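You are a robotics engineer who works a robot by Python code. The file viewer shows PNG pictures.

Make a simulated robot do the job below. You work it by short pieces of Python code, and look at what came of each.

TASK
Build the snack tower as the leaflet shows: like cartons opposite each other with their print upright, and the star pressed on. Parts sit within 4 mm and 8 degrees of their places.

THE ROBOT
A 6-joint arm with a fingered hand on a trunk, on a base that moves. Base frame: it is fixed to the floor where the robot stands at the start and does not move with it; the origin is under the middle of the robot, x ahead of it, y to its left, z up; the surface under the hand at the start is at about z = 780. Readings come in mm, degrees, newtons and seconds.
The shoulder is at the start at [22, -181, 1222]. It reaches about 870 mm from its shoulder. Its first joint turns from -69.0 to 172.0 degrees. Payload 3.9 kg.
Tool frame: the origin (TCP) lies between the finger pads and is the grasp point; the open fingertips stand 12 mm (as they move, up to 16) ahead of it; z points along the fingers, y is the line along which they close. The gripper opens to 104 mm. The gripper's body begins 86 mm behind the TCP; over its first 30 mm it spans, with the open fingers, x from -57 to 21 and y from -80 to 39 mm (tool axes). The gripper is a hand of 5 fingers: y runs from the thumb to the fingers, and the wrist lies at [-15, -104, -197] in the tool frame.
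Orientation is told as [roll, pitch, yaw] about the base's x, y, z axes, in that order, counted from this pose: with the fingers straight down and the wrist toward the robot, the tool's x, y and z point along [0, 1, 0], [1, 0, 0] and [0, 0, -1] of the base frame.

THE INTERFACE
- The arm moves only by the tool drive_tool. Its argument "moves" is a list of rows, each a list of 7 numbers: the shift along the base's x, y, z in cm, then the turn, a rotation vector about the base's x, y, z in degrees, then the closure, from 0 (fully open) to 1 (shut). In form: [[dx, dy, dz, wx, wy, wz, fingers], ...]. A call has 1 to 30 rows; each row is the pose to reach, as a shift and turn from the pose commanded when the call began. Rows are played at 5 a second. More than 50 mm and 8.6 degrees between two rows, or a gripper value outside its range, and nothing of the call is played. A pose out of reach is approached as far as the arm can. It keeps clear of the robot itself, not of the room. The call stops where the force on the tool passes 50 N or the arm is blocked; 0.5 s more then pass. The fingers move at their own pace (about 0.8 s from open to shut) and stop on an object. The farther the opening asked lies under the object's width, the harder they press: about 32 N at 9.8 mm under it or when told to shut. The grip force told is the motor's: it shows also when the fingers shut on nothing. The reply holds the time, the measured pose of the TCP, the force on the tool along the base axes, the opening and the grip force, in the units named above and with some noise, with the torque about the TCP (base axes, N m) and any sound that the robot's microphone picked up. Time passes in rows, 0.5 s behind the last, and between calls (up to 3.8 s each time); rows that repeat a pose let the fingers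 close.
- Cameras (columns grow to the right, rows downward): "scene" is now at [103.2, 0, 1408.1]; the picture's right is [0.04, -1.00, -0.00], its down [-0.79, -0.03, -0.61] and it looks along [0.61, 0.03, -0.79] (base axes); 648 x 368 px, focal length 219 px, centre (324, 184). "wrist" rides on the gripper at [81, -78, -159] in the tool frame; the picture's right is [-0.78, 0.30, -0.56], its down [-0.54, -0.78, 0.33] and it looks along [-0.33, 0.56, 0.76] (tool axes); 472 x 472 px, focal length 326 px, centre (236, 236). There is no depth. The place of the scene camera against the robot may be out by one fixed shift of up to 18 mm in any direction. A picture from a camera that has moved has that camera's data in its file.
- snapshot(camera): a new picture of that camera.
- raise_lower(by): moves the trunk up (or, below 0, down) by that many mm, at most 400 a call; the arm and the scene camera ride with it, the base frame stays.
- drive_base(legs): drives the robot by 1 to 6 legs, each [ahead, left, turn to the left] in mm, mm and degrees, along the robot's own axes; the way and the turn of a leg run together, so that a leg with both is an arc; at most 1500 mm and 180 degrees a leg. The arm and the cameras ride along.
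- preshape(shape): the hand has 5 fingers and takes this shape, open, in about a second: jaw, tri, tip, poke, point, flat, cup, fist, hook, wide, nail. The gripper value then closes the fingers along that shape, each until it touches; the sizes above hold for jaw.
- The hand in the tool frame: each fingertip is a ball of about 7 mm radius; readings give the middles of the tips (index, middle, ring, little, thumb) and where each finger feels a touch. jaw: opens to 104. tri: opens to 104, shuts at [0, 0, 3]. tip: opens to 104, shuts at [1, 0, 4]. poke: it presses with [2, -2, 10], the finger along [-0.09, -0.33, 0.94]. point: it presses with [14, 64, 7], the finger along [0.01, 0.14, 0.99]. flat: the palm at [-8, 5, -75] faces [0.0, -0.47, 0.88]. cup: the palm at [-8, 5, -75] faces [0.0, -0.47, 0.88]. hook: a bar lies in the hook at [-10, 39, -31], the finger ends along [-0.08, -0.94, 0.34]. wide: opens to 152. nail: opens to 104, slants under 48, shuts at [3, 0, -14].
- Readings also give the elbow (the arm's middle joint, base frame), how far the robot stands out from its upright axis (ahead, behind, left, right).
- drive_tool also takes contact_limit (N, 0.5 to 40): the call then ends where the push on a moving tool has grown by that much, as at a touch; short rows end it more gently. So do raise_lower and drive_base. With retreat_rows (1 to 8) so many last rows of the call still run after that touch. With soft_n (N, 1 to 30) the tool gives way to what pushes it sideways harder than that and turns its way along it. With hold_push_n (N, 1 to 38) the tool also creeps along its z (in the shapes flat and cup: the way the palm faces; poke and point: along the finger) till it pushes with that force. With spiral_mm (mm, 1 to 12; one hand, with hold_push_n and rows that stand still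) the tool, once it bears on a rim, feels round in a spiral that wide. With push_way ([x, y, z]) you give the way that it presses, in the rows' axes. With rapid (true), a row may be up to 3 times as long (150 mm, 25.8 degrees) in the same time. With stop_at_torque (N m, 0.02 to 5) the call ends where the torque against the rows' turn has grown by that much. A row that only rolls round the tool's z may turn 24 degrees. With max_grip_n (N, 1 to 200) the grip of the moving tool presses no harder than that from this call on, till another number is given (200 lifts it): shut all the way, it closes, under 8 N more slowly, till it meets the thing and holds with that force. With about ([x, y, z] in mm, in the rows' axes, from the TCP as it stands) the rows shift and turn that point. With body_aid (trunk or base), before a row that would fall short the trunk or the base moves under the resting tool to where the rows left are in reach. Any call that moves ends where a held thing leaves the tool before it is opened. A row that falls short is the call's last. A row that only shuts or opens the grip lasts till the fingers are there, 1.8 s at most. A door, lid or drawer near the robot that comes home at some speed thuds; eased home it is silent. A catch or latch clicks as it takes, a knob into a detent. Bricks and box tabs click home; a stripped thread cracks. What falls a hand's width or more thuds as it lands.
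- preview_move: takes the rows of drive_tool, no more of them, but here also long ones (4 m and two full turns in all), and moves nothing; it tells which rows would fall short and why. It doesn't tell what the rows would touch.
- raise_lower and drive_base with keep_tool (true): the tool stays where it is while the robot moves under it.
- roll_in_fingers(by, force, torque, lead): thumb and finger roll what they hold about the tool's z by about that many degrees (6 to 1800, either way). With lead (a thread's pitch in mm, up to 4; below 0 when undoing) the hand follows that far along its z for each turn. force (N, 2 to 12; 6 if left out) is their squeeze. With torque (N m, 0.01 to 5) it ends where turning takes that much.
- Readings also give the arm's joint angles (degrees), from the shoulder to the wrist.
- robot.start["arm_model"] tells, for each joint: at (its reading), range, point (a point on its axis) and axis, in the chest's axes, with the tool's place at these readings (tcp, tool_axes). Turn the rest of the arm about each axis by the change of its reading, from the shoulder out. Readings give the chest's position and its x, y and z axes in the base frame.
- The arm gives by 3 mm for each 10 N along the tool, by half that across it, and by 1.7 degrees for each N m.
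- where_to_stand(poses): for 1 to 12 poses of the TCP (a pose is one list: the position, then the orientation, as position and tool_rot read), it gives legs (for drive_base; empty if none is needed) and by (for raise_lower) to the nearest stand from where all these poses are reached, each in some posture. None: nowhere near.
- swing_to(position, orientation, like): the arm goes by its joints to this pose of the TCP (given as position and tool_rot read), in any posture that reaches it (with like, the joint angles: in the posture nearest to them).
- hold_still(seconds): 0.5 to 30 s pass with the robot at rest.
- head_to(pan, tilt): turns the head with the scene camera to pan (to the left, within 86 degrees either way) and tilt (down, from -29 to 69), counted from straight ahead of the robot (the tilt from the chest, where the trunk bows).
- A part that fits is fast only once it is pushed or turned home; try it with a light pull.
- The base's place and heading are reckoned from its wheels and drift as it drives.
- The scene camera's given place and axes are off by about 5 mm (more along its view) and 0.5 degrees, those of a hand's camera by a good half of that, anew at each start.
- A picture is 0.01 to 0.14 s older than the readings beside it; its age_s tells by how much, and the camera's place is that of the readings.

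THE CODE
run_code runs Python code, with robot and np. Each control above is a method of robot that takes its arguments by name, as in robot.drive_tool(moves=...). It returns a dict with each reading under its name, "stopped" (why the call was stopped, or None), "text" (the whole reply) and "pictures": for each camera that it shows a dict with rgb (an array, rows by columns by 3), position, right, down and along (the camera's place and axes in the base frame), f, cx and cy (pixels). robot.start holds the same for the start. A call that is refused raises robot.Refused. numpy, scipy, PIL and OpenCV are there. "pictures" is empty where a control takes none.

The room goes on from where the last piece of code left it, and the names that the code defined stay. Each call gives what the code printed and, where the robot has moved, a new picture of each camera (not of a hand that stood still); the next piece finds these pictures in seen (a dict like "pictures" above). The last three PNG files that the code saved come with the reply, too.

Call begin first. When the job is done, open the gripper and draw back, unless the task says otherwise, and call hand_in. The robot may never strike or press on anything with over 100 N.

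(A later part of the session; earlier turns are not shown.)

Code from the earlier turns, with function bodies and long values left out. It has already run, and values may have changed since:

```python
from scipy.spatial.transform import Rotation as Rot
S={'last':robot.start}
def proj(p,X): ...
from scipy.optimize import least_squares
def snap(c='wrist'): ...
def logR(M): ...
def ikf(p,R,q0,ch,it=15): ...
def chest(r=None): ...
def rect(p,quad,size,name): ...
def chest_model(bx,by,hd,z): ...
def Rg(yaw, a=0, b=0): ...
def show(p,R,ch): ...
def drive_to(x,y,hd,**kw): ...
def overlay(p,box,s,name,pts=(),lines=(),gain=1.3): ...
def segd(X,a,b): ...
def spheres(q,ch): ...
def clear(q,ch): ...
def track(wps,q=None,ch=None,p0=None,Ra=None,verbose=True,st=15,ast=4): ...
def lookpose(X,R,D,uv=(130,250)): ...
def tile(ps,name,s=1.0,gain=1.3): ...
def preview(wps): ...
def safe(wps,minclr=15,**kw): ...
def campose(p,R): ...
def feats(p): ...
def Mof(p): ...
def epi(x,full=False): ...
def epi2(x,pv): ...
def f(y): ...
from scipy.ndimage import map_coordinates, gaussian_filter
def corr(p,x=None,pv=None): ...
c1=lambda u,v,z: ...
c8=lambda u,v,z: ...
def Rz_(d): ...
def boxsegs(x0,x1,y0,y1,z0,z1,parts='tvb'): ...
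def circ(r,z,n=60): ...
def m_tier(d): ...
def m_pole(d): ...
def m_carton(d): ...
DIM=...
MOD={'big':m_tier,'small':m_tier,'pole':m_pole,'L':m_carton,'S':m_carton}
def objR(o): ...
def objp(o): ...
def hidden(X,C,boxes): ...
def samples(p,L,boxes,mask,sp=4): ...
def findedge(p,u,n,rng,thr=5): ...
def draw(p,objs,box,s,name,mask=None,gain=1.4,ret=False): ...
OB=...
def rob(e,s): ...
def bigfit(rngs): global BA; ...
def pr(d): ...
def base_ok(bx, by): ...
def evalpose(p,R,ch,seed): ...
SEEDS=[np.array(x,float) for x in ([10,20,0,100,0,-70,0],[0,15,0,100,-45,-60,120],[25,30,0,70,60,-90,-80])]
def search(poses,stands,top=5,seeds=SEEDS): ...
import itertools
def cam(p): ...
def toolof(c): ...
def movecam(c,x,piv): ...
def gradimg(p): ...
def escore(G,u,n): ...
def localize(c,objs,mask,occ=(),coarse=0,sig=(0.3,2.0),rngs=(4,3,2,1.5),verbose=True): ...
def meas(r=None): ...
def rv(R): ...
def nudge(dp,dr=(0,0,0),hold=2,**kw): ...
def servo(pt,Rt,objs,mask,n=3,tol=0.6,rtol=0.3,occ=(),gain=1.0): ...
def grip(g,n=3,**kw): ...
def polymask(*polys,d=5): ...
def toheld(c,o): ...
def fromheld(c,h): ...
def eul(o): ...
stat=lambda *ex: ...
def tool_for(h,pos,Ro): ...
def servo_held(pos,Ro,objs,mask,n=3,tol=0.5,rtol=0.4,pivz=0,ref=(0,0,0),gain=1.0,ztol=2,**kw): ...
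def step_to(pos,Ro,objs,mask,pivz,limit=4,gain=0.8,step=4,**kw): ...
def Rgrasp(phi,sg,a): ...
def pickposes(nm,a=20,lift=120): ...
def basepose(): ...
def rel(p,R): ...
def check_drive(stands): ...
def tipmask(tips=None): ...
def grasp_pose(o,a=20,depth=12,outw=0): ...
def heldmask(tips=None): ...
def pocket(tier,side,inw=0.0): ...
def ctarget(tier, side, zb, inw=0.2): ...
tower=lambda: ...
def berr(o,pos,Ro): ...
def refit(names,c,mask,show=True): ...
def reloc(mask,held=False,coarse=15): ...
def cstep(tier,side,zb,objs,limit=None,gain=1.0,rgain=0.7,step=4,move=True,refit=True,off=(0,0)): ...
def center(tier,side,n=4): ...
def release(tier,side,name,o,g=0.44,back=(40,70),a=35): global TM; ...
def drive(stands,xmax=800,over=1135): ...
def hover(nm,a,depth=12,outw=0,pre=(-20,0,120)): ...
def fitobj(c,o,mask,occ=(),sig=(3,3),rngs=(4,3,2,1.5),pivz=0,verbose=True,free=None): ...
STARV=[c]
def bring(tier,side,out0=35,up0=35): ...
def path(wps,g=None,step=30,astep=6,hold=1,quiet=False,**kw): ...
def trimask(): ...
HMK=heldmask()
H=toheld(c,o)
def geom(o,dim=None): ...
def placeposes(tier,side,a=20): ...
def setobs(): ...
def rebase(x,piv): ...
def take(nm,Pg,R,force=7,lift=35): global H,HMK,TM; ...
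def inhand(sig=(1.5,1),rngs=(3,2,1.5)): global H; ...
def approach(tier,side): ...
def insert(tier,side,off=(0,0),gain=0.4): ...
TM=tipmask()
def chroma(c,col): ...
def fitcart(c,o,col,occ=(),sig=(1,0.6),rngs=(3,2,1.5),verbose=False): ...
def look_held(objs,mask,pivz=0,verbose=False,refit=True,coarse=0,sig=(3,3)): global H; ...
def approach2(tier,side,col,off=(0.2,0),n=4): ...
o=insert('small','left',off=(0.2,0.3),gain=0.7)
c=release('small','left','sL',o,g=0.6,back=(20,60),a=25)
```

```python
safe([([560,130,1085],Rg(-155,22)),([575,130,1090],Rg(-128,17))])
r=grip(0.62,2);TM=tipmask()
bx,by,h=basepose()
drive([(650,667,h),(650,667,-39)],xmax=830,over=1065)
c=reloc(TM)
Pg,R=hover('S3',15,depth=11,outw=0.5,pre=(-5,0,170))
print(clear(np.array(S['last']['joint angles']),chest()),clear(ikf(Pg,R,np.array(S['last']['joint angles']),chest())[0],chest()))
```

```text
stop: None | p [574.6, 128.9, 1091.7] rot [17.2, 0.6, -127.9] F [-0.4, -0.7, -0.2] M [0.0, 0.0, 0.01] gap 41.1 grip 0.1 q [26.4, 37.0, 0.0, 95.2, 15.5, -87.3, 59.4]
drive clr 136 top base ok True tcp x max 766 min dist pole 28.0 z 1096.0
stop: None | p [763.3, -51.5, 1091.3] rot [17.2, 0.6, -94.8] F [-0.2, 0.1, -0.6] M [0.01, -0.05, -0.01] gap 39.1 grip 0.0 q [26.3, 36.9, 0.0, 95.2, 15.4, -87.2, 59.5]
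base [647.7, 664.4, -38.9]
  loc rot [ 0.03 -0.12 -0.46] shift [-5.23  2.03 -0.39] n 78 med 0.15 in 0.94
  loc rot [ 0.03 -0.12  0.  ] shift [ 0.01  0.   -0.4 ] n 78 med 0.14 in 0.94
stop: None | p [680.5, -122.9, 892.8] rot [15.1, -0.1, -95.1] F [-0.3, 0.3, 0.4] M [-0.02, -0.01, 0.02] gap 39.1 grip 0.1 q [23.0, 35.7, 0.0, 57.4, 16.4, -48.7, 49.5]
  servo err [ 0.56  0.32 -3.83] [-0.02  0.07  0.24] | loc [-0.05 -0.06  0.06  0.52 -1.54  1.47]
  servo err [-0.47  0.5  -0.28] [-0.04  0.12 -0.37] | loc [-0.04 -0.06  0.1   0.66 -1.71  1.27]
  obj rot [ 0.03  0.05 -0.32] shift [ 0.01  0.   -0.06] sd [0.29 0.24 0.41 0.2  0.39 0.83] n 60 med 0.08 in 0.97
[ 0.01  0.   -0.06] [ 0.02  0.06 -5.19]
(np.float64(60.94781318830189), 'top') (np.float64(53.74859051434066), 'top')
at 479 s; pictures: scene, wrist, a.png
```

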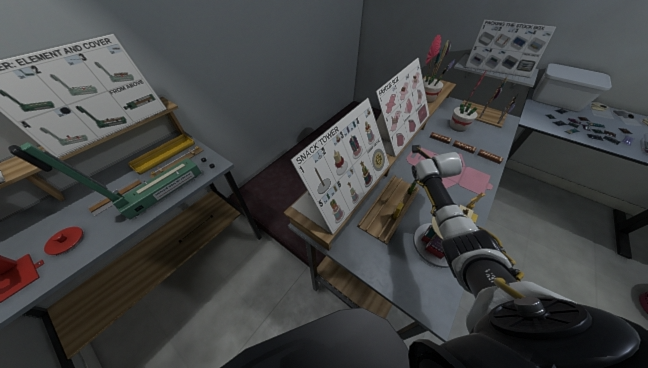

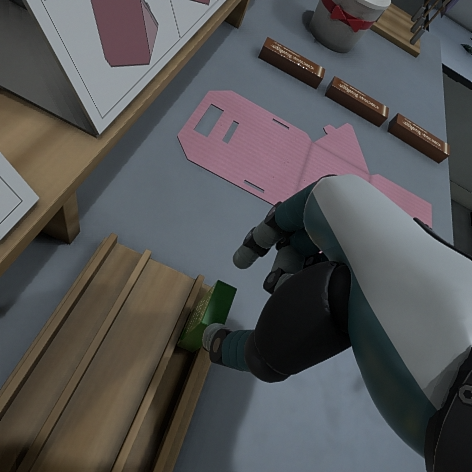

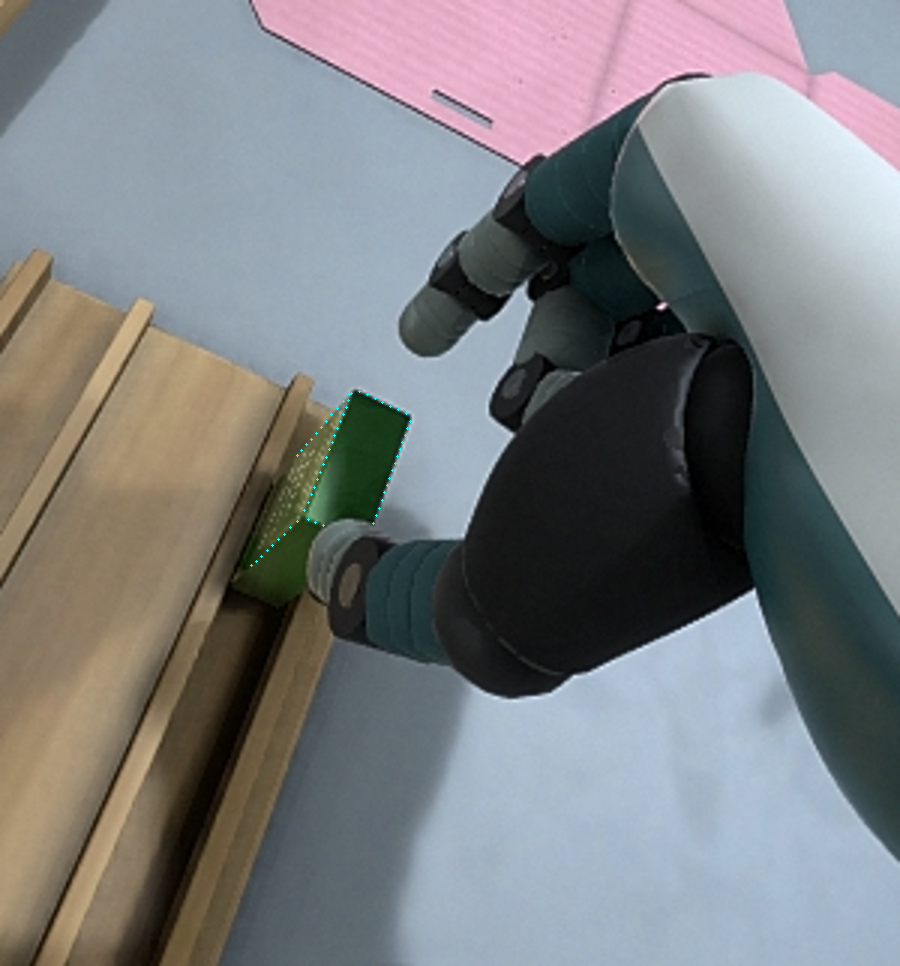

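```python
take('S3',Pg,R,force=7)
safe([(np.r_[S['p'][:2]+[5,0],1000],S['R']),rel([520,-470,1135],Rg(-45,15))],step=22)
h=basepose()[2]
drive([(20,680,h),(20,680,-2),(20,410,-2)],xmax=830,over=1100)
pos,Ro=ctarget('small','right',55);pt,Rt=tool_for(H,pos,Ro)
safe([(pt+[-10,-70,60],Rt)],step=22)
inhand()
c=reloc(HMK,True,coarse=24);STARV.append(c)
draw(c,stat()+[fromheld(c,H)],(0,100,350,472),3,'b.png',HMK,gain=1.4);
```

```text
servo err [-1.42  0.15 -0.12] [-0.06  0.27 -0.34] | loc [-0.04 -0.16  0.16 -0.25 -1.61  1.48]
  servo err [0.58 0.87 1.05] [-0.05  0.3  -0.31] | loc [-0.09 -0.18  0.08 -0.53 -1.2   1.26]
  servo err [-0.11  0.06 -0.31] [ 0.13 -0.17  0.14] | loc [-0.07 -0.17  0.13 -0.08 -1.27  1.72]
gap 27.5 7.3 [[1.1, 15.2, 4.5], None, None, None, [-0.3, -16.9, 3.0]] [0.18, 0.02, -0.03]
  loc rot [-0.07 -0.13 -0.01] shift [-0.53 -1.81  0.9 ] n 56 med 0.17 in 0.95
  obj rot [0.12 0.13 0.03] shift [0.05 0.09 0.13] sd [0.58 0.36 0.34 0.22 0.4  0.77] n 78 med 0.16 in 0.92
[ 683.04 -124.14  868.07] [ 0.11  0.14 -4.84] [ 4.12 -0.74 -7.63]
weight [0.34, -0.05, -0.03]
  obj rot [-0.79  0.07  0.12] shift [-0.08 -0.26 -0.18] sd [0.22 0.15 0.29 0.18 0.3  0.72] n 105 med 0.15 in 0.93
in hand [ 4.02 -0.65 -7.47] [-0.65  0.34 -4.63]
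stop: None | p [756.6, -29.3, 1136.1] rot [14.9, -0.2, -83.9] F [-0.9, -0.8, 0.0] M [-0.01, 0.01, -0.04] gap 26.7 grip 7.1 q [25.8, 43.9, 0.0, 103.3, 26.5, -91.5, 53.6]
drive clr 152 pole base ok True tcp x max 757 min dist pole 5.0 z 1141.0
stop: None | p [573.9, -59.4, 1134.5] rot [15.0, 0.0, -44.6] F [0.4, 0.1, -0.4] M [0.01, -0.02, 0.03] gap 25.9 grip 7.1 q [25.9, 44.1, 0.0, 103.0, 26.8, -91.3, 53.6]
base [50.5, 408.2, 0.5]
  trk [ 514.  -35. 1099.] [ -7.  84. 108.  78. -47.  31.] err 0.1 margin 26.9 sv 7.1 clr 187 pole
every row is in reach
fingertips at the last pose, as now bent (base frame): [[534.0, -35.0, 1096.0], [509.0, -57.0, 1155.0], [507.0, -75.0, 1157.0], [504.0, -87.0, 1158.0], [492.0, -31.0, 1097.0]]
Traceback (most recent call last):
  File "code108", line 7, in <module>
    safe([(pt+[-10,-70,60],Rt)],step=22)
    ~~~~^^^^^^^^^^^^^^^^^^^^^^^^^^^^^^^^
  File "code24", line 11, in safe
    track(wps); print(t); raise RuntimeError('path not ok')
                          ^^^^^^^^^^^^^^^^^^^^^^^^^^^^^^^^^
RuntimeError: path not ok
at 498 s; pictures: scene, wrist, a.png
```

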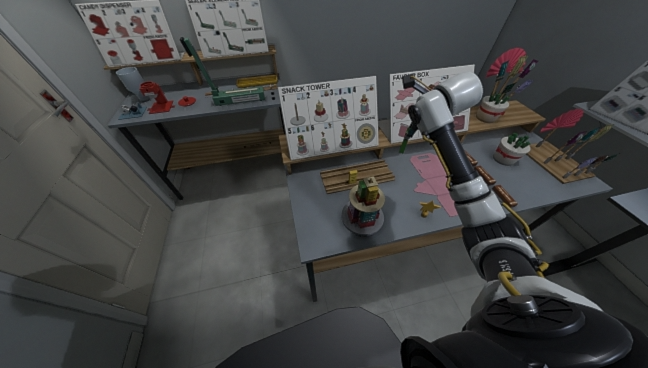

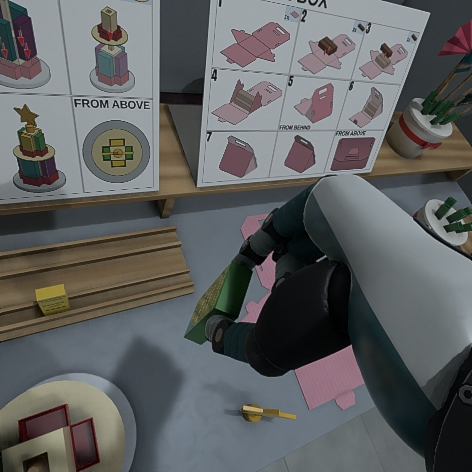

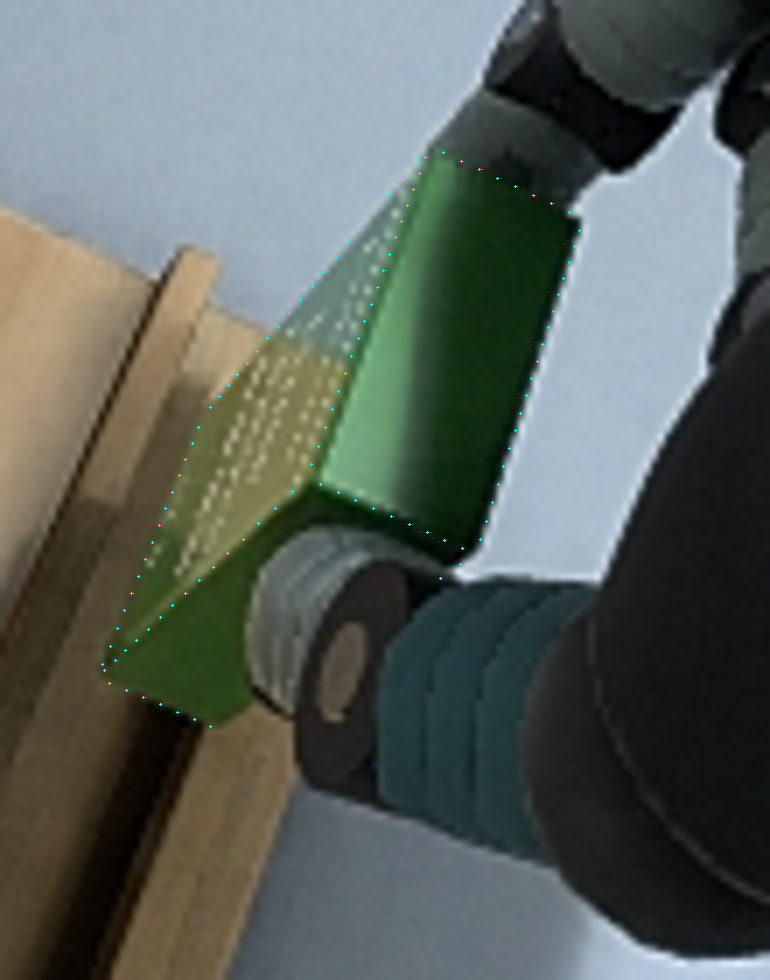

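```python
drive([(-12,405,0.5)],xmax=830,over=1100)
safe([(pt+[0,-65,55],Rt)],step=22)
inhand()
c=reloc(HMK,True,coarse=24);STARV.append(c)
draw(c,stat()+[fromheld(c,H)],(0,100,350,472),3,'b.png',HMK,gain=1.4);
```

```text
drive clr 214 pole base ok True tcp x max 574 min dist pole 122.0 z 1139.0
stop: None | p [508.3, -63.3, 1135.2] rot [14.9, 0.0, -44.6] F [0.6, -1.0, -0.7] M [-0.01, -0.02, 0.0] gap 25.6 grip 7.0 q [25.8, 44.2, 0.0, 103.1, 26.9, -91.3, 53.7]
base [-15.8, 409.6, 0.7]
stop: None | p [526.0, -27.5, 1094.4] rot [15.2, 0.4, -5.4] F [0.0, 0.1, -1.3] M [-0.01, 0.0, 0.04] gap 25.6 grip 7.3 q [28.0, 45.7, 0.0, 92.8, 53.6, -81.2, 14.5]
  obj rot [-0.1   0.55  0.11] shift [ 0.2  -0.25 -0.23] sd [0.13 0.19 0.28 0.29 0.17 0.67] n 109 med 0.11 in 0.94
in hand [ 3.76 -0.31 -7.31] [ 0.55  0.03 85.13]
  loc rot [ 0.07 -0.13 -0.28] shift [-6.39 -5.29 -0.47] n 464 med 0.24 in 0.77
  loc rot [ 0.07 -0.13 -0.  ] shift [-0.    0.01 -0.47] n 463 med 0.24 in 0.78
at 502 s; pictures: scene, wrist, a.png, b.png
```

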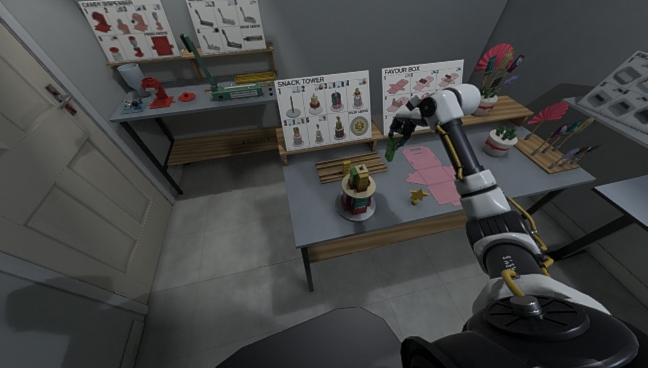

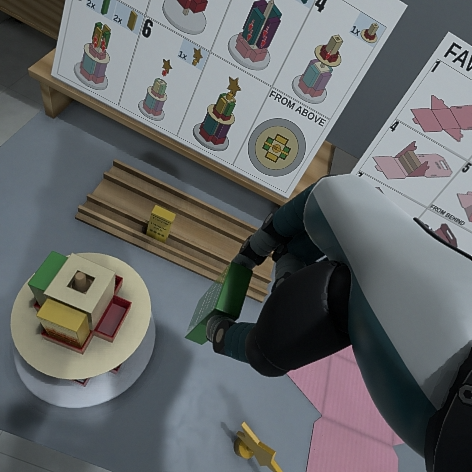

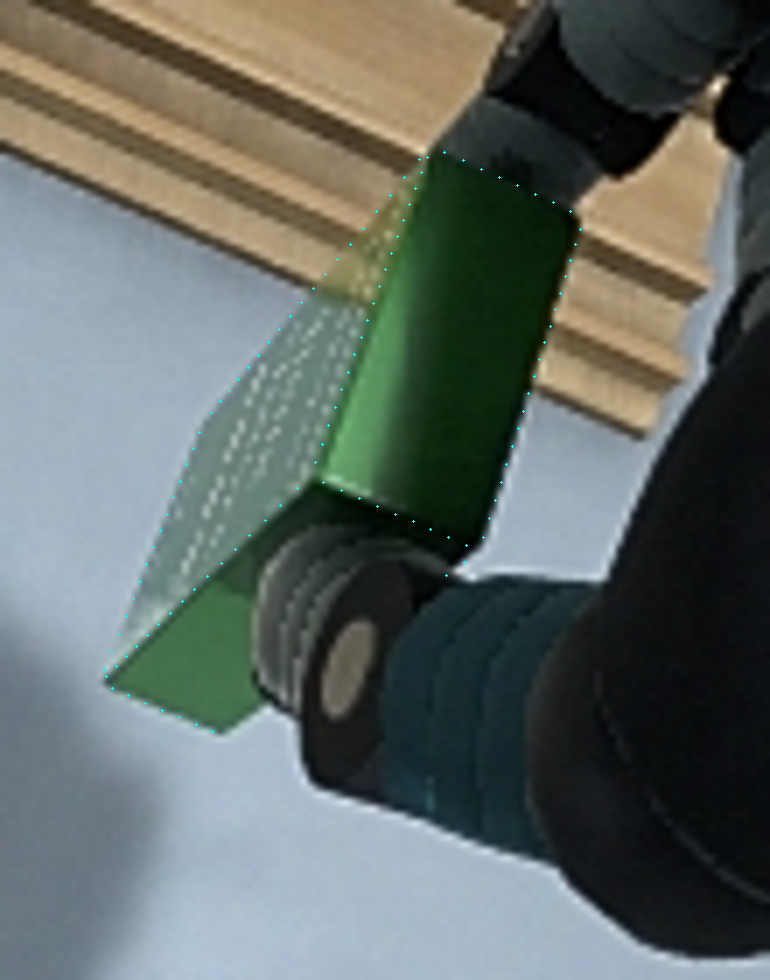

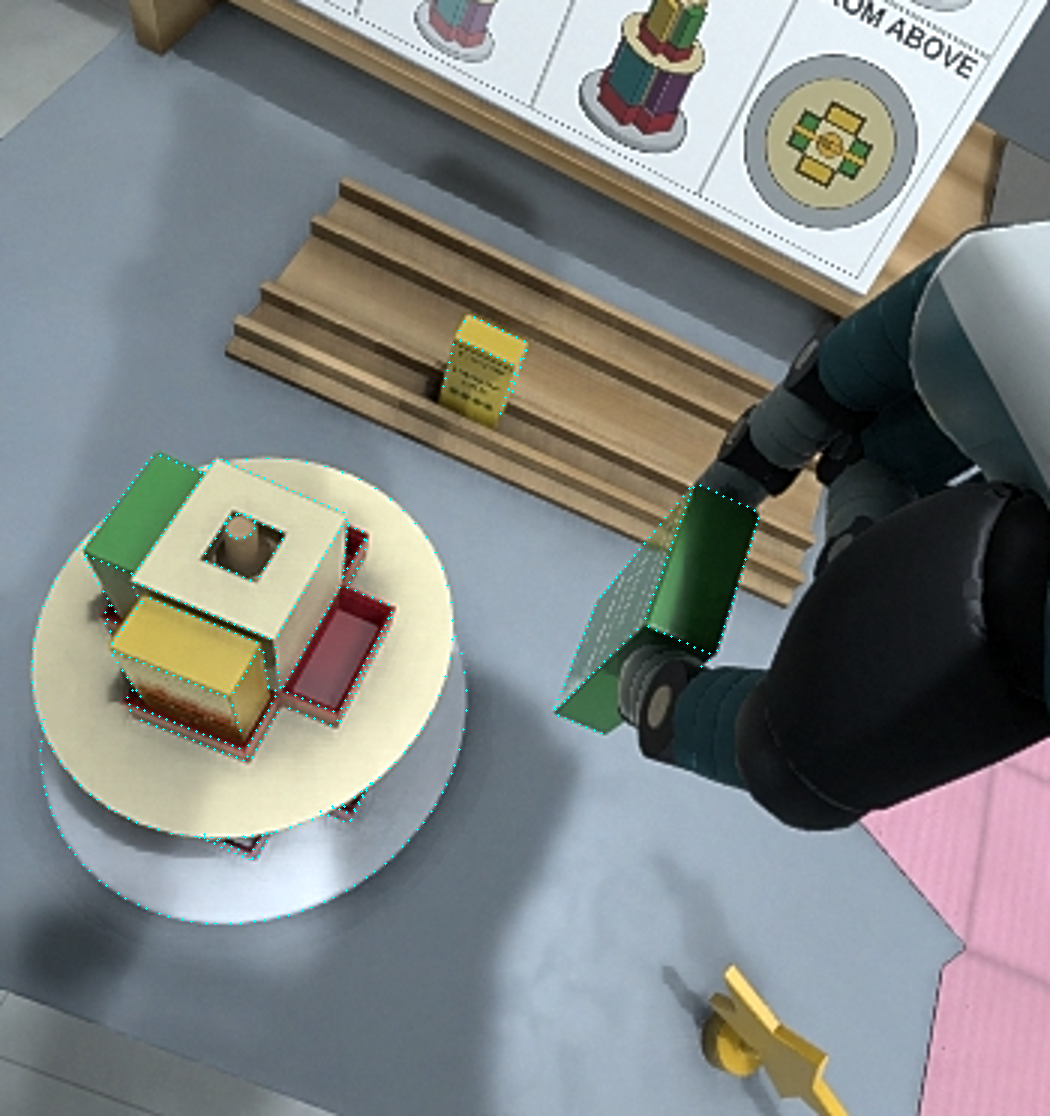

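```python
refit(['small'],c,HMK)
bring('small','right',out0=28,up0=15)
inhand(sig=(1,.7),rngs=(2,1.5))
e=approach2('small','right','green',off=(0.2,0.1))
```

```text
small [531.93  69.94 914.12] [-0.04 -0.01 -4.91] moved [-0.14 -0.08  0.12]
stop: None | p [530.5, 32.3, 1041.7] rot [14.9, -0.1, -5.4] F [0.5, -0.1, -0.9] M [0.01, -0.03, 0.03] gap 25.8 grip 7.1 q [22.9, 35.5, 0.0, 96.8, 42.8, -79.1, 16.2]
  loc rot [ 0.01 -0.13 -0.11] shift [-0.11 -0.89 -0.97] n 492 med 0.24 in 0.78
tier moved [-0.12  0.07  0.18] 0.10607883042599653
  obj rot [ 0.4   0.44 -1.15] shift [ 0.23  0.25 -0.43] sd [0.13 0.21 0.28 0.25 0.14 0.54] n 110 med 0.16 in 0.94
in hand [ 3.84 -0.   -6.84] [ 0.56 -0.26 83.87]
  [hand [-0.2  0.  -0.2] [ 0.1 -0.1 -0.2] in 0.98 ]  bottom err (in,along,z) [ 9.87  1.05 -9.98] rot [-0.44  0.06  1.5 ] -> None F [-0.15, -0.01, -0.05]
  [hand [ 1.3 -0.2  0.8] [ 0.  -0.  -0.1] in 0.92 ]  bottom err (in,along,z) [-0.15 -0.51 -8.77] rot [ 0.05  1.31 -0.45] -> None F [-0.09, 0.14, -0.46]
  [hand [-0.5  0.1  0.2] [ 0.1 -0.1 -0.1] in 0.98 ]  bottom err (in,along,z) [ 0.62  0.7  -5.58] rot [-0.19  0.38 -0.6 ] -> None F [0.04, -0.1, -0.44]
  [hand [-0.   0.1 -0. ] [ 0.1 -0.1 -0.2] in 0.97 ]  bottom err (in,along,z) [ 0.71 -0.15 -0.39] rot [ 0.04 -0.1  -0.08] 
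  bottom err (in,along,z) [ 0.7  -0.15 -0.41] rot [ 0.04 -0.1  -0.09] -> None F [0.29, -0.13, 0.09]
  [hand [-0.1  0.  -0. ] [ 0.1 -0.1 -0.2] in 0.98 ]  bottom err (in,along,z) [0.8  0.12 0.67] rot [ 0.01 -0.18 -0.09] 
  bottom err (in,along,z) [0.79 0.12 0.66] rot [ 0.01 -0.19 -0.1 ] -> None F [0.13, 0.05, 0.16]
  [hand [ 0.5 -0.   0. ] [ 0.   0.1 -0.1] in 0.98 ]  bottom err (in,along,z) [-0.09  0.42 -0.36] rot [-0.06  0.33  0.39]
at 510 s; pictures: scene, wrist, a.png
```

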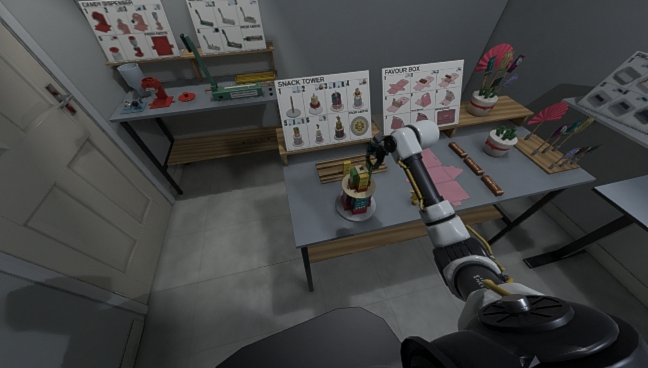

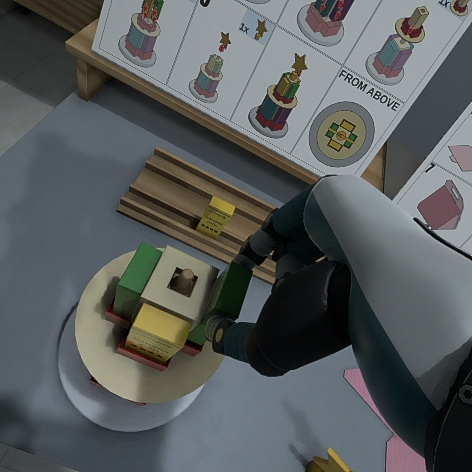

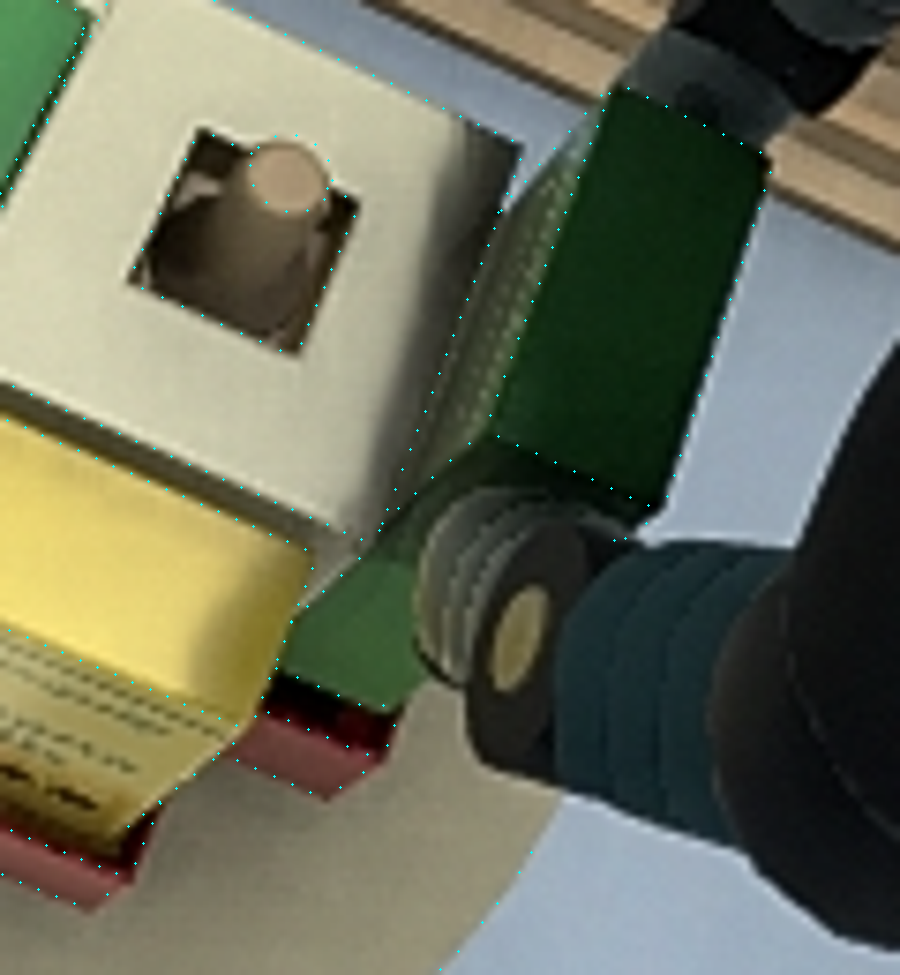

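```python
o=insert('small','right',off=(0.2,0.2),gain=0.7)
if o['z']-OB['small']['z']<83:
    c=release('small','right','sR',o,g=0.6,back=(20,60),a=22);STARV.append(c)
    draw(c,stat(),(60,220,260,440),4.5,'b.png',TM,gain=1.3)
```

```text
bottom err (in,along,z) [ -0.08   0.53 -10.34] rot [-0.06  0.33  0.38] -> None F [0.13, -0.02, -0.1]
  bottom err (in,along,z) [  0.15   1.09 -10.3 ] rot [-0.08  0.33  0.36] -> None F [-0.23, 0.09, -0.1]
  bottom err (in,along,z) [  0.46  -0.73 -10.88] rot [-0.12  0.36 -0.13] -> stopped in row 10: the force on the tool changed by as much as was asked; the commanded pose now lies on the row's line, as far along as the tool got F [0.1, -0.6, 1.9]
  bottom err (in,along,z) [-1.08 -0.92  0.65] rot [-0.07  0.34 -0.23] 
top [528.83  43.37 994.85] rel 80.8517976476137
F [-0.01, -0.22, 0.69]
gap 42.6
stop: None | p [528.3, 22.4, 1046.6] rot [21.4, -0.2, -4.9] F [0.6, 0.1, -0.1] M [0.03, -0.03, 0.04] gap 42.6 grip 0.1 q [22.2, 40.8, 0.0, 94.6, 53.8, -75.1, 17.0]
  loc rot [ 0.11 -0.13 -0.01] shift [-0.26 -0.29 -0.36] n 475 med 0.21 in 0.8
small [531.78  69.92 914.  ] [ 0.01  0.04 -5.17] moved [-0.15 -0.02  0.  ]
sR [529.1   42.8  994.35] [-0.23 -0.07 85.03] moved [-0.47  0.31 -0.51]
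at 521 s; pictures: scene, wrist, a.png, b.png
```

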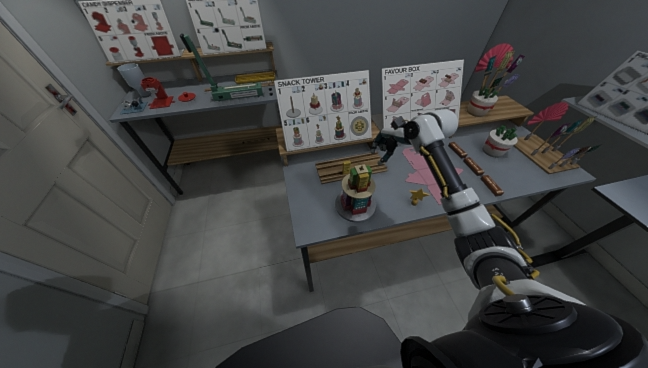

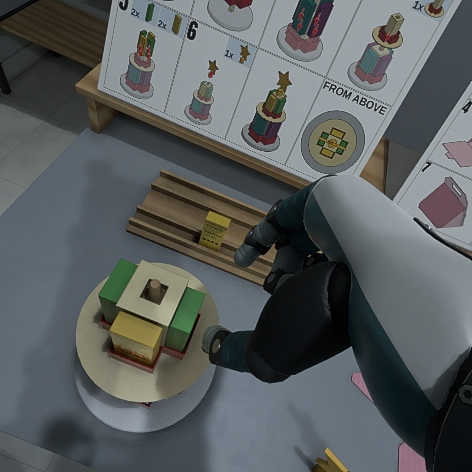

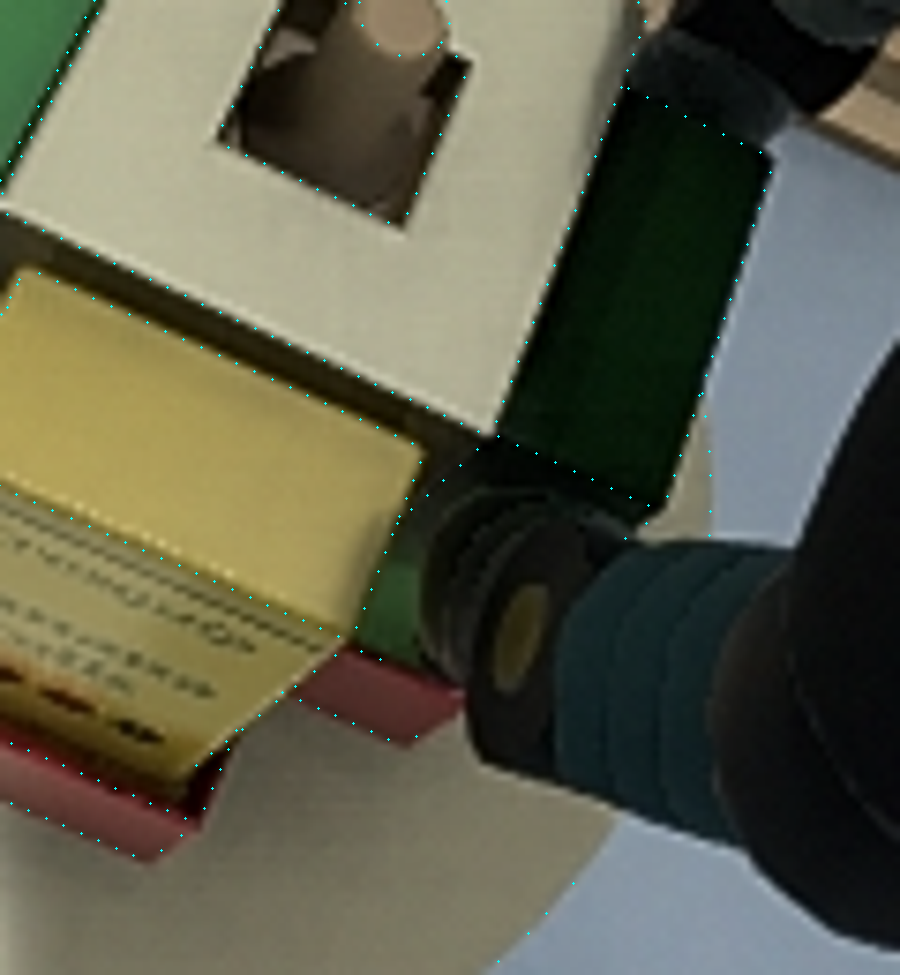

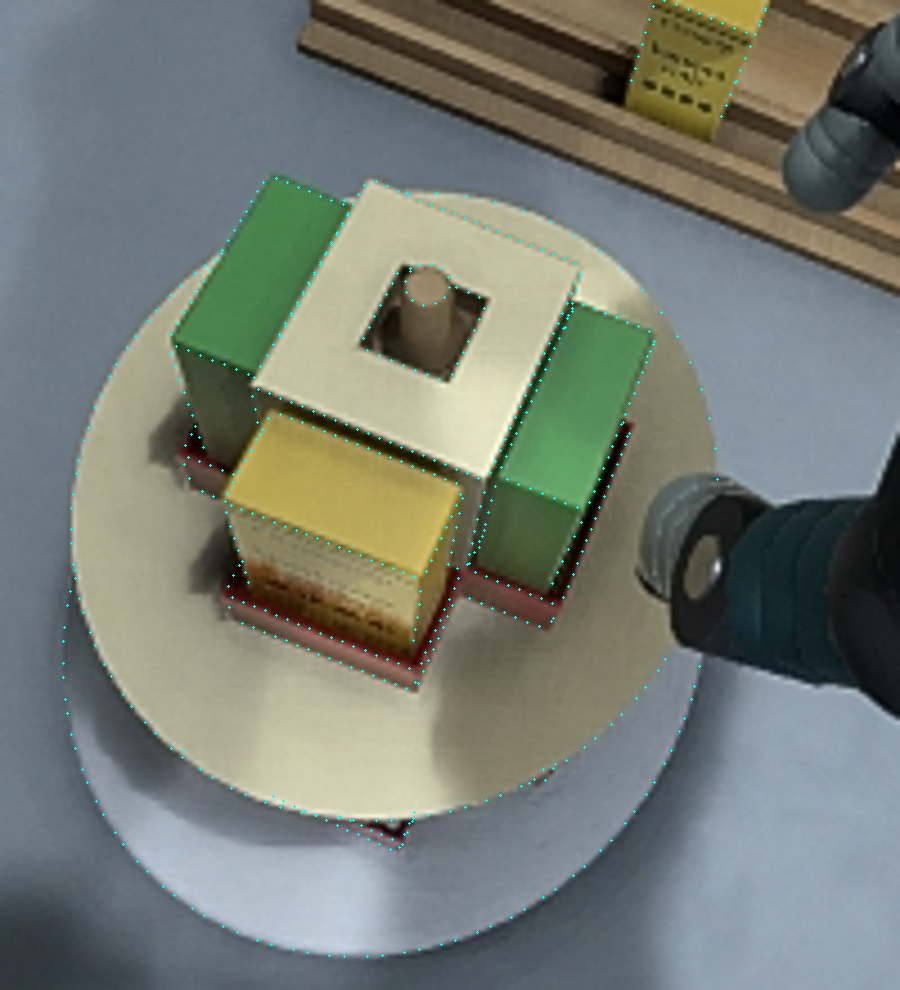

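```python
for a in (15,):
    res=search(pickposes('S1',a,170),list(itertools.product([30,60,90],[340,410,480,550,620],[0,10,20,30],[1350])),top=4,seeds=SEEDS[1:2])
    res2=search(pickposes('S1',a,200),list(itertools.product([200,300,400,500],[690,750],[-30,-20,-10,0],[1350])),top=3,seeds=SEEDS[1:2])
    res3=search(placeposes('small','back',a),list(itertools.product([-30,10,50],[60,100,140,180],[25,30,35,40,45],[1350])),top=4,seeds=SEEDS[2:])
```

```text
15.9 (90, 410, 10, 1350) [[35, 13, 41, -30, -71, 112], [37, 16, 71, -25, -99, 95]]
15.1 (90, 480, 20, 1350) [[23, 30, 49, -12, -71, 112], [22, 42, 80, 0, -100, 104]]
13.9 (60, 410, 20, 1350) [[31, 22, 42, -21, -72, 115], [32, 30, 73, -14, -101, 101]]
13.7 (90, 340, 10, 1350) [[34, 6, 43, -35, -75, 115], [38, 8, 72, -34, -101, 96]]
29.6 (500, 750, -30, 1350) [[21, 25, 58, -3, -51, 68], [26, 36, 89, 9, -85, 64]]
26.9 (400, 690, -30, 1350) [[29, 12, 53, -19, -53, 74], [35, 16, 83, -11, -88, 61]]
22.8 (300, 690, -10, 1350) [[26, 26, 48, -12, -55, 87], [29, 37, 81, 1, -89, 78]]
24.9 (10, 60, 40, 1350) [[12, 47, 97, 82, -84, -32], [15, 55, 103, 89, -86, -24]]
24.0 (-30, 100, 40, 1350) [[17, 50, 85, 85, -87, -40], [19, 57, 91, 92, -89, -32]]
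23.6 (50, 140, 30, 1350) [[11, 45, 101, 83, -90, -36], [15, 53, 107, 91, -91, -27]]
22.3 (50, 60, 35, 1350) [[12, 39, 104, 75, -90, -29], [17, 46, 110, 83, -93, -20]]
at 521 s; pictures: none, as the robot has not moved
```

```python
safe([([545,10,1085],Rg(-30,20)),([570,-10,1085],Rg(-75,17))])
r=grip(0.62,2);TM=tipmask()
bx,by,h=basepose()
drive([(75,415,h),(75,415,16)],xmax=830,over=1065)
Pg,R=grasp_pose(OB['S1'],15,11,0.5)
safe([(Pg+[0,20,175],R)],step=22)
c=reloc(TM)
Pg,R=hover('S1',15,depth=11,outw=0.5,pre=(0,0,140))
print(clear(np.array(S['last']['joint angles']),chest()),clear(ikf(Pg,R,np.array(S['last']['joint angles']),chest())[0],chest()))
```

```text
stop: None | p [570.9, -7.3, 1085.1] rot [16.6, 0.1, -75.1] F [0.2, 0.0, 0.7] M [0.01, 0.0, -0.02] gap 42.6 grip 0.0 q [37.4, 14.7, 0.0, 83.5, -17.4, -93.6, 69.6]
drive clr 123 top base ok True tcp x max 747 min dist pole 76.0 z 1089.0
stop: None | p [751.0, 170.9, 1083.4] rot [16.6, 0.0, -59.4] F [-0.4, 0.6, 0.4] M [-0.07, 0.0, -0.02] gap 42.1 grip 0.0 q [37.5, 14.6, 0.0, 83.3, -17.4, -93.4, 69.5]
base [77.7, 410.6, 16.2]
stop: None | p [699.7, 60.6, 1036.7] rot [15.0, 0.2, -94.7] F [-0.2, 0.0, -0.5] M [0.0, 0.01, 0.0] gap 42.1 grip 0.1 q [33.1, 21.9, 0.0, 76.5, -21.3, -103.4, 98.3]
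  loc rot [-0.05  0.   -0.17] shift [ 0.81 -2.02  0.35] n 345 med 0.28 in 0.74
  loc rot [-0.04  0.   -0.  ] shift [-0.   -0.03  0.33] n 346 med 0.29 in 0.75
stop: None | p [701.1, 39.4, 894.8] rot [15.0, 0.1, -94.6] F [0.2, -1.0, 0.4] M [0.0, -0.02, 0.02] gap 42.1 grip 0.1 q [28.5, 20.1, 0.0, 56.6, -21.9, -81.6, 109.2]
  servo err [-0.29  3.3  -4.26] [-0.15  0.09  0.29] | loc [-0.25  0.01 -0.22  0.05  0.08  1.69]
  servo err [ 0.66 -1.4  -1.07] [ 0.37  0.15 -0.34] | loc [-0.29 -0.15 -0.08  0.11  0.02  1.52]
  servo err [0.26 0.14 0.17] [-0.18  0.11  0.22] | loc [-0.19 -0.13 -0.18 -0.6   1.17  1.84]
  obj rot [-0.02 -0.09 -0.04] shift [-0.13 -0.18 -0.45] sd [0.29 0.26 0.5  0.22 0.44 0.89] n 57 med 0.19 in 0.89
[-0.13 -0.18 -0.45] [-0.01 -0.09 -4.72]
(np.float64(47.14794510706325), 'top') (np.float64(45.57385910049493), 'top')
at 534 s; pictures: scene, wrist, a.png
```

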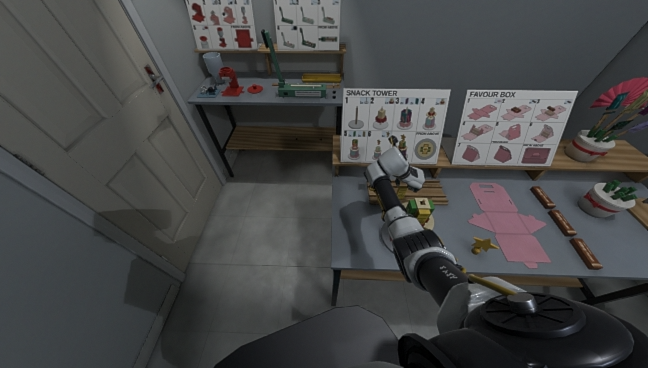

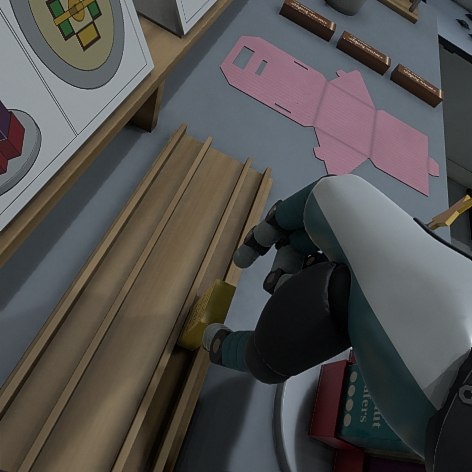

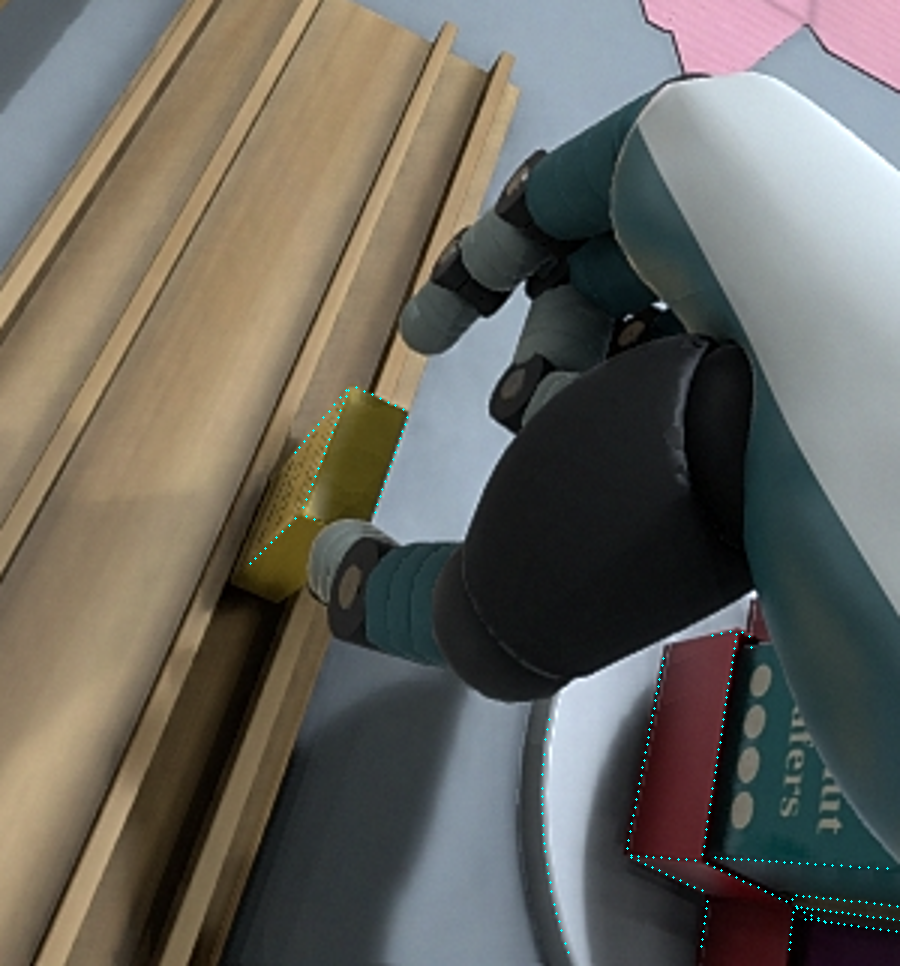

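```python
take('S1',Pg,R,force=7)
safe([(np.r_[S['p'][:2]+[5,0],1010],S['R']),([710,150,1085],Rg(-45,15)),rel([530,-390,1090],Rg(0,15))],step=22)
bx,by,h=basepose()
drive([(bx,by,36),(20,105,36)],xmax=830,over=1100)
pos,Ro=ctarget('small','back',55);pt,Rt=tool_for(H,pos,Ro)
safe([(pt+[55,0,35],Rt)],step=20)
inhand()
c=reloc(HMK,True,coarse=21)
draw(c,stat()+[fromheld(c,H)],(0,100,350,472),3,'b.png',HMK,gain=1.4);
```

```text
servo err [ 0.21 -0.91  0.35] [-0.12  0.07  0.19] | loc [-0.3  -0.08 -0.11 -0.83 -0.06  1.93]
gap 28.7 7.1 [[-0.1, 15.9, 3.8], None, None, None, [0.0, -15.5, 3.2]] [-0.14, -0.04, 0.06]
  loc rot [-0.3  -0.07 -0.13] shift [-0.84 -0.04  1.97] n 179 med 0.17 in 0.78
  obj rot [-0.19 -0.11  0.02] shift [-0.18 -0.32 -0.56] sd [0.57 0.38 0.38 0.23 0.43 0.79] n 80 med 0.17 in 0.72
[702.06  42.02 867.38] [-0.18 -0.12 -4.66] [ 3.53  1.02 -6.61]
weight [-0.1, -0.28, -0.35]
  obj rot [0.53 0.13 0.29] shift [-0.22  0.16 -0.16] sd [0.21 0.14 0.3  0.18 0.3  0.7 ] n 113 med 0.14 in 0.79
in hand [ 3.29  1.   -6.5 ] [ 0.71  0.22 -4.25]
stop: None | p [694.4, 181.6, 1091.7] rot [15.0, 0.0, 16.5] F [-0.4, -0.2, -0.5] M [0.01, -0.03, -0.01] gap 28.6 grip 6.9 q [26.6, 42.2, 0.0, 98.2, 53.4, -83.7, 13.0]
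drive clr 100 pole base ok True tcp x max 734 min dist pole 149.0 z 1096.0
stop: None | p [667.8, 97.4, 1091.1] rot [15.0, 0.0, 35.8] F [0.3, 0.3, 0.0] M [-0.02, -0.05, -0.02] gap 26.5 grip 6.9 q [26.7, 42.2, 0.0, 98.1, 53.3, -83.8, 13.1]
base [10.3, 110.4, 35.7]
stop: None | p [616.6, 68.2, 1075.2] rot [15.1, -0.2, 84.6] F [-0.3, 0.0, -0.2] M [-0.02, 0.01, 0.02] gap 26.6 grip 7.3 q [32.9, 45.1, 0.0, 85.0, 81.2, -101.8, -34.1]
  obj rot [ 0.97 -0.35 -0.53] shift [-0.48 -0.06 -0.37] sd [0.18 0.12 0.29 0.16 0.28 0.65] n 110 med 0.12 in 0.94
in hand [ 3.7   0.68 -6.01] [ -0.8    0.32 174.58]
  loc rot [ 0.07  0.13 -0.04] shift [ 0.23 -4.35 -0.79] n 467 med 0.2 in 0.86
  loc rot [ 0.07  0.13 -0.  ] shift [-0.   -0.01 -0.79] n 466 med 0.2 in 0.86
at 552 s; pictures: scene, wrist, a.png, b.png
```

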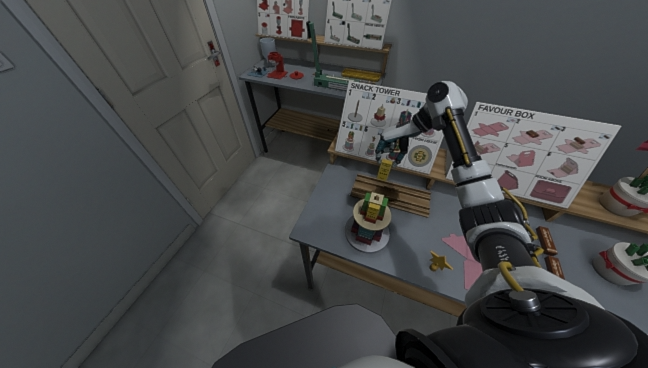

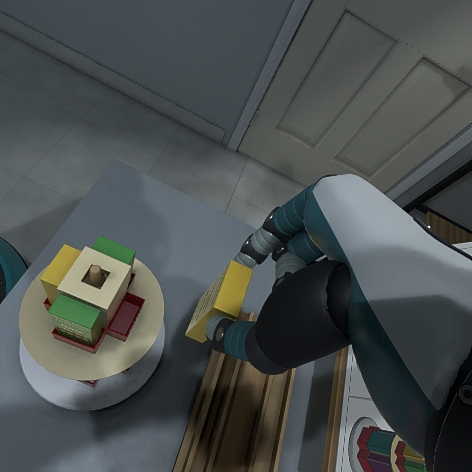

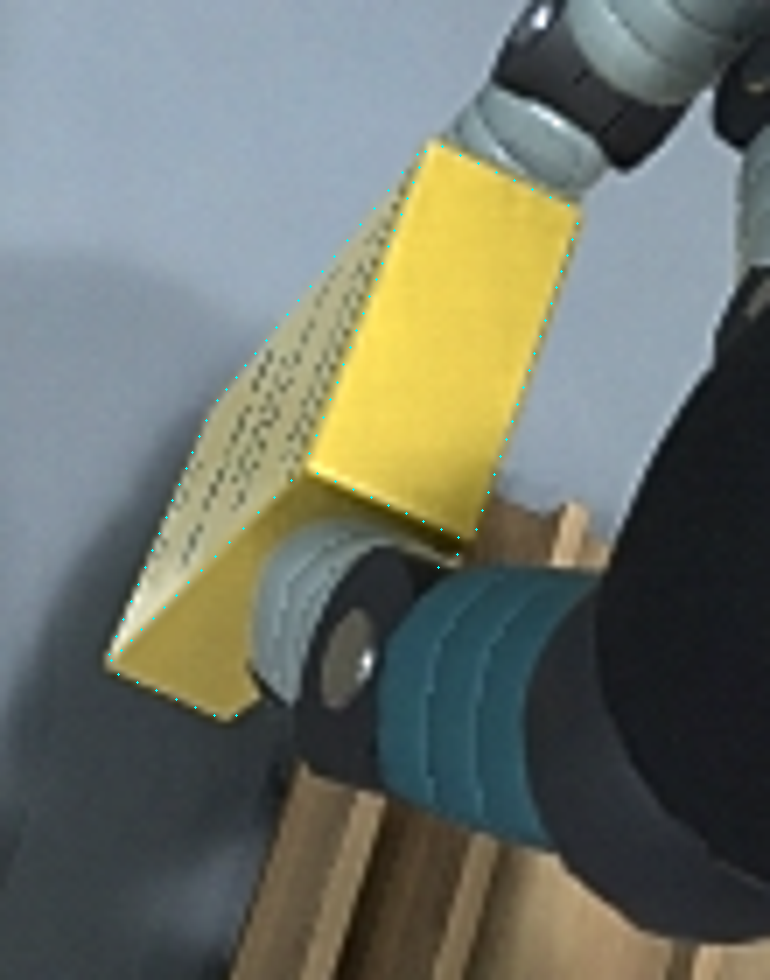

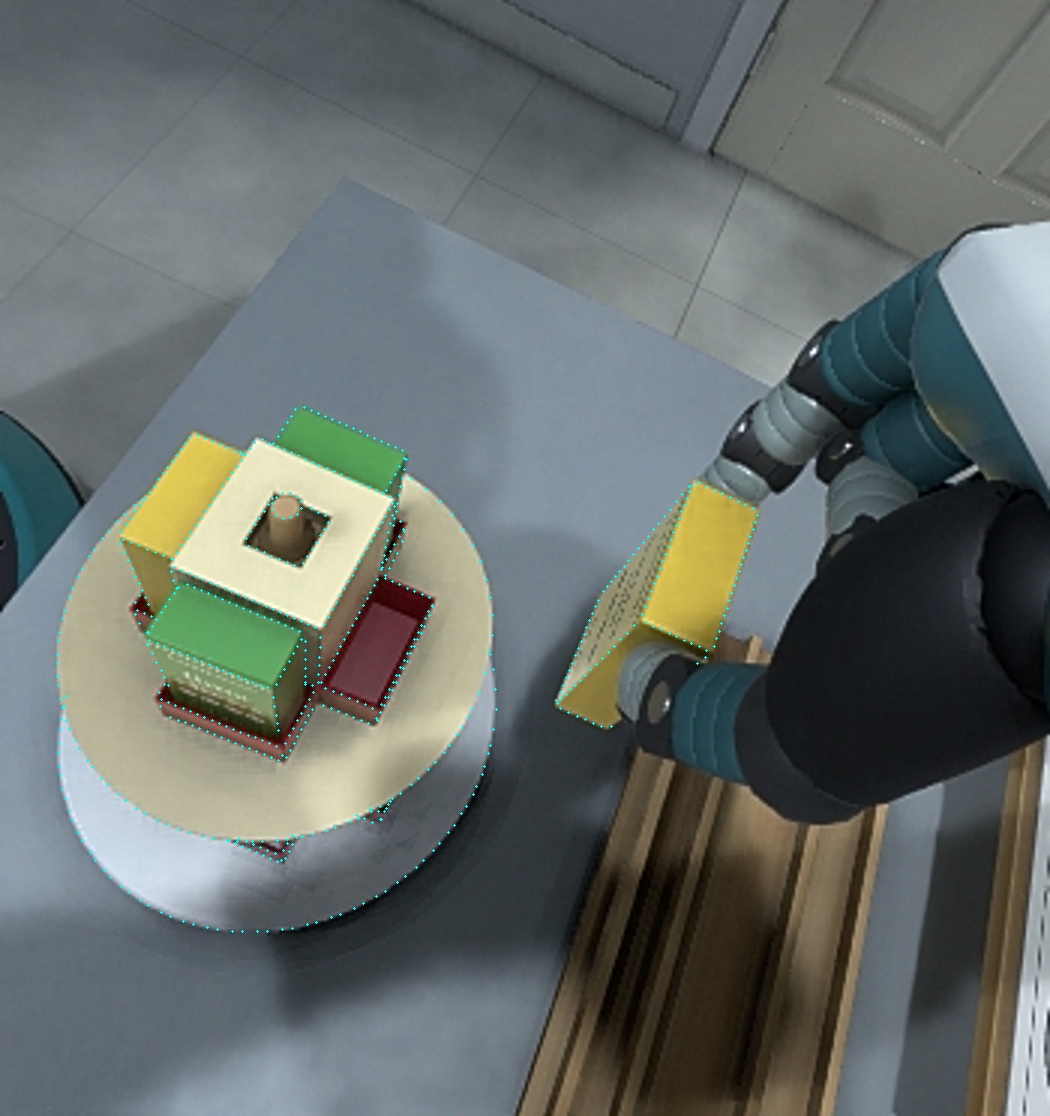

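```python
refit(['small'],c,HMK)
bring('small','back',out0=28,up0=15)
inhand(sig=(1,.7),rngs=(2,1.5))
e=approach2('small','back','yellow',off=(0.2,0.1))
```

```text
small [530.7   75.65 914.03] [-0.03 -0.01 -4.57] moved [ 0.01 -0.09  0.03]
stop: None | p [571.1, 73.8, 1042.3] rot [15.4, 0.6, 85.7] F [-0.3, 0.3, 0.4] M [0.01, 0.02, 0.02] gap 26.6 grip 6.6 q [21.2, 47.8, 0.0, 96.0, 84.6, -94.9, -30.4]
  loc rot [0.18 0.05 0.33] shift [ 0.18 -0.9  -0.54] n 446 med 0.23 in 0.87
tier moved [-0.03 -0.01  0.01] 0.34857494496903474
  obj rot [ 0.04 -0.04 -0.56] shift [ 0.02 -0.08  0.18] sd [0.18 0.12 0.31 0.13 0.23 0.53] n 110 med 0.15 in 0.88
in hand [ 3.73  0.59 -6.19] [ -0.1   -0.06 174.91]
  [hand [0.  0.1 0.3] [-0.1 -0.1  0.2] in 0.95 ]  bottom err (in,along,z) [ 12.23   0.92 -10.69] rot [ 0.31  0.23 -0.14] -> None F [0.03, -0.23, -0.29]
  [hand [ 0.4 -0.6  2.1] [ 0.7 -0.2  0.3] in 0.97 ]  bottom err (in,along,z) [ 4.37 -0.1  -9.86] rot [ 0.34 -0.47 -2.35] -> None F [0.56, -0.23, -0.21]
  [hand [-0.4 -0.4 -0.9] [-0.5  0.1  0. ] in 0.93 ]  bottom err (in,along,z) [-0.08 -0.68 -5.79] rot [-0.05 -0.81  0.34] -> None F [0.02, 0.07, -0.21]
  [hand [ 0.   0.4 -0.5] [0. 0. 0.] in 0.93 ]  bottom err (in,along,z) [ 0.27  0.1  -0.04] rot [-0.22  0.07  0.75]
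at 557 s; pictures: scene, wrist, a.png
```

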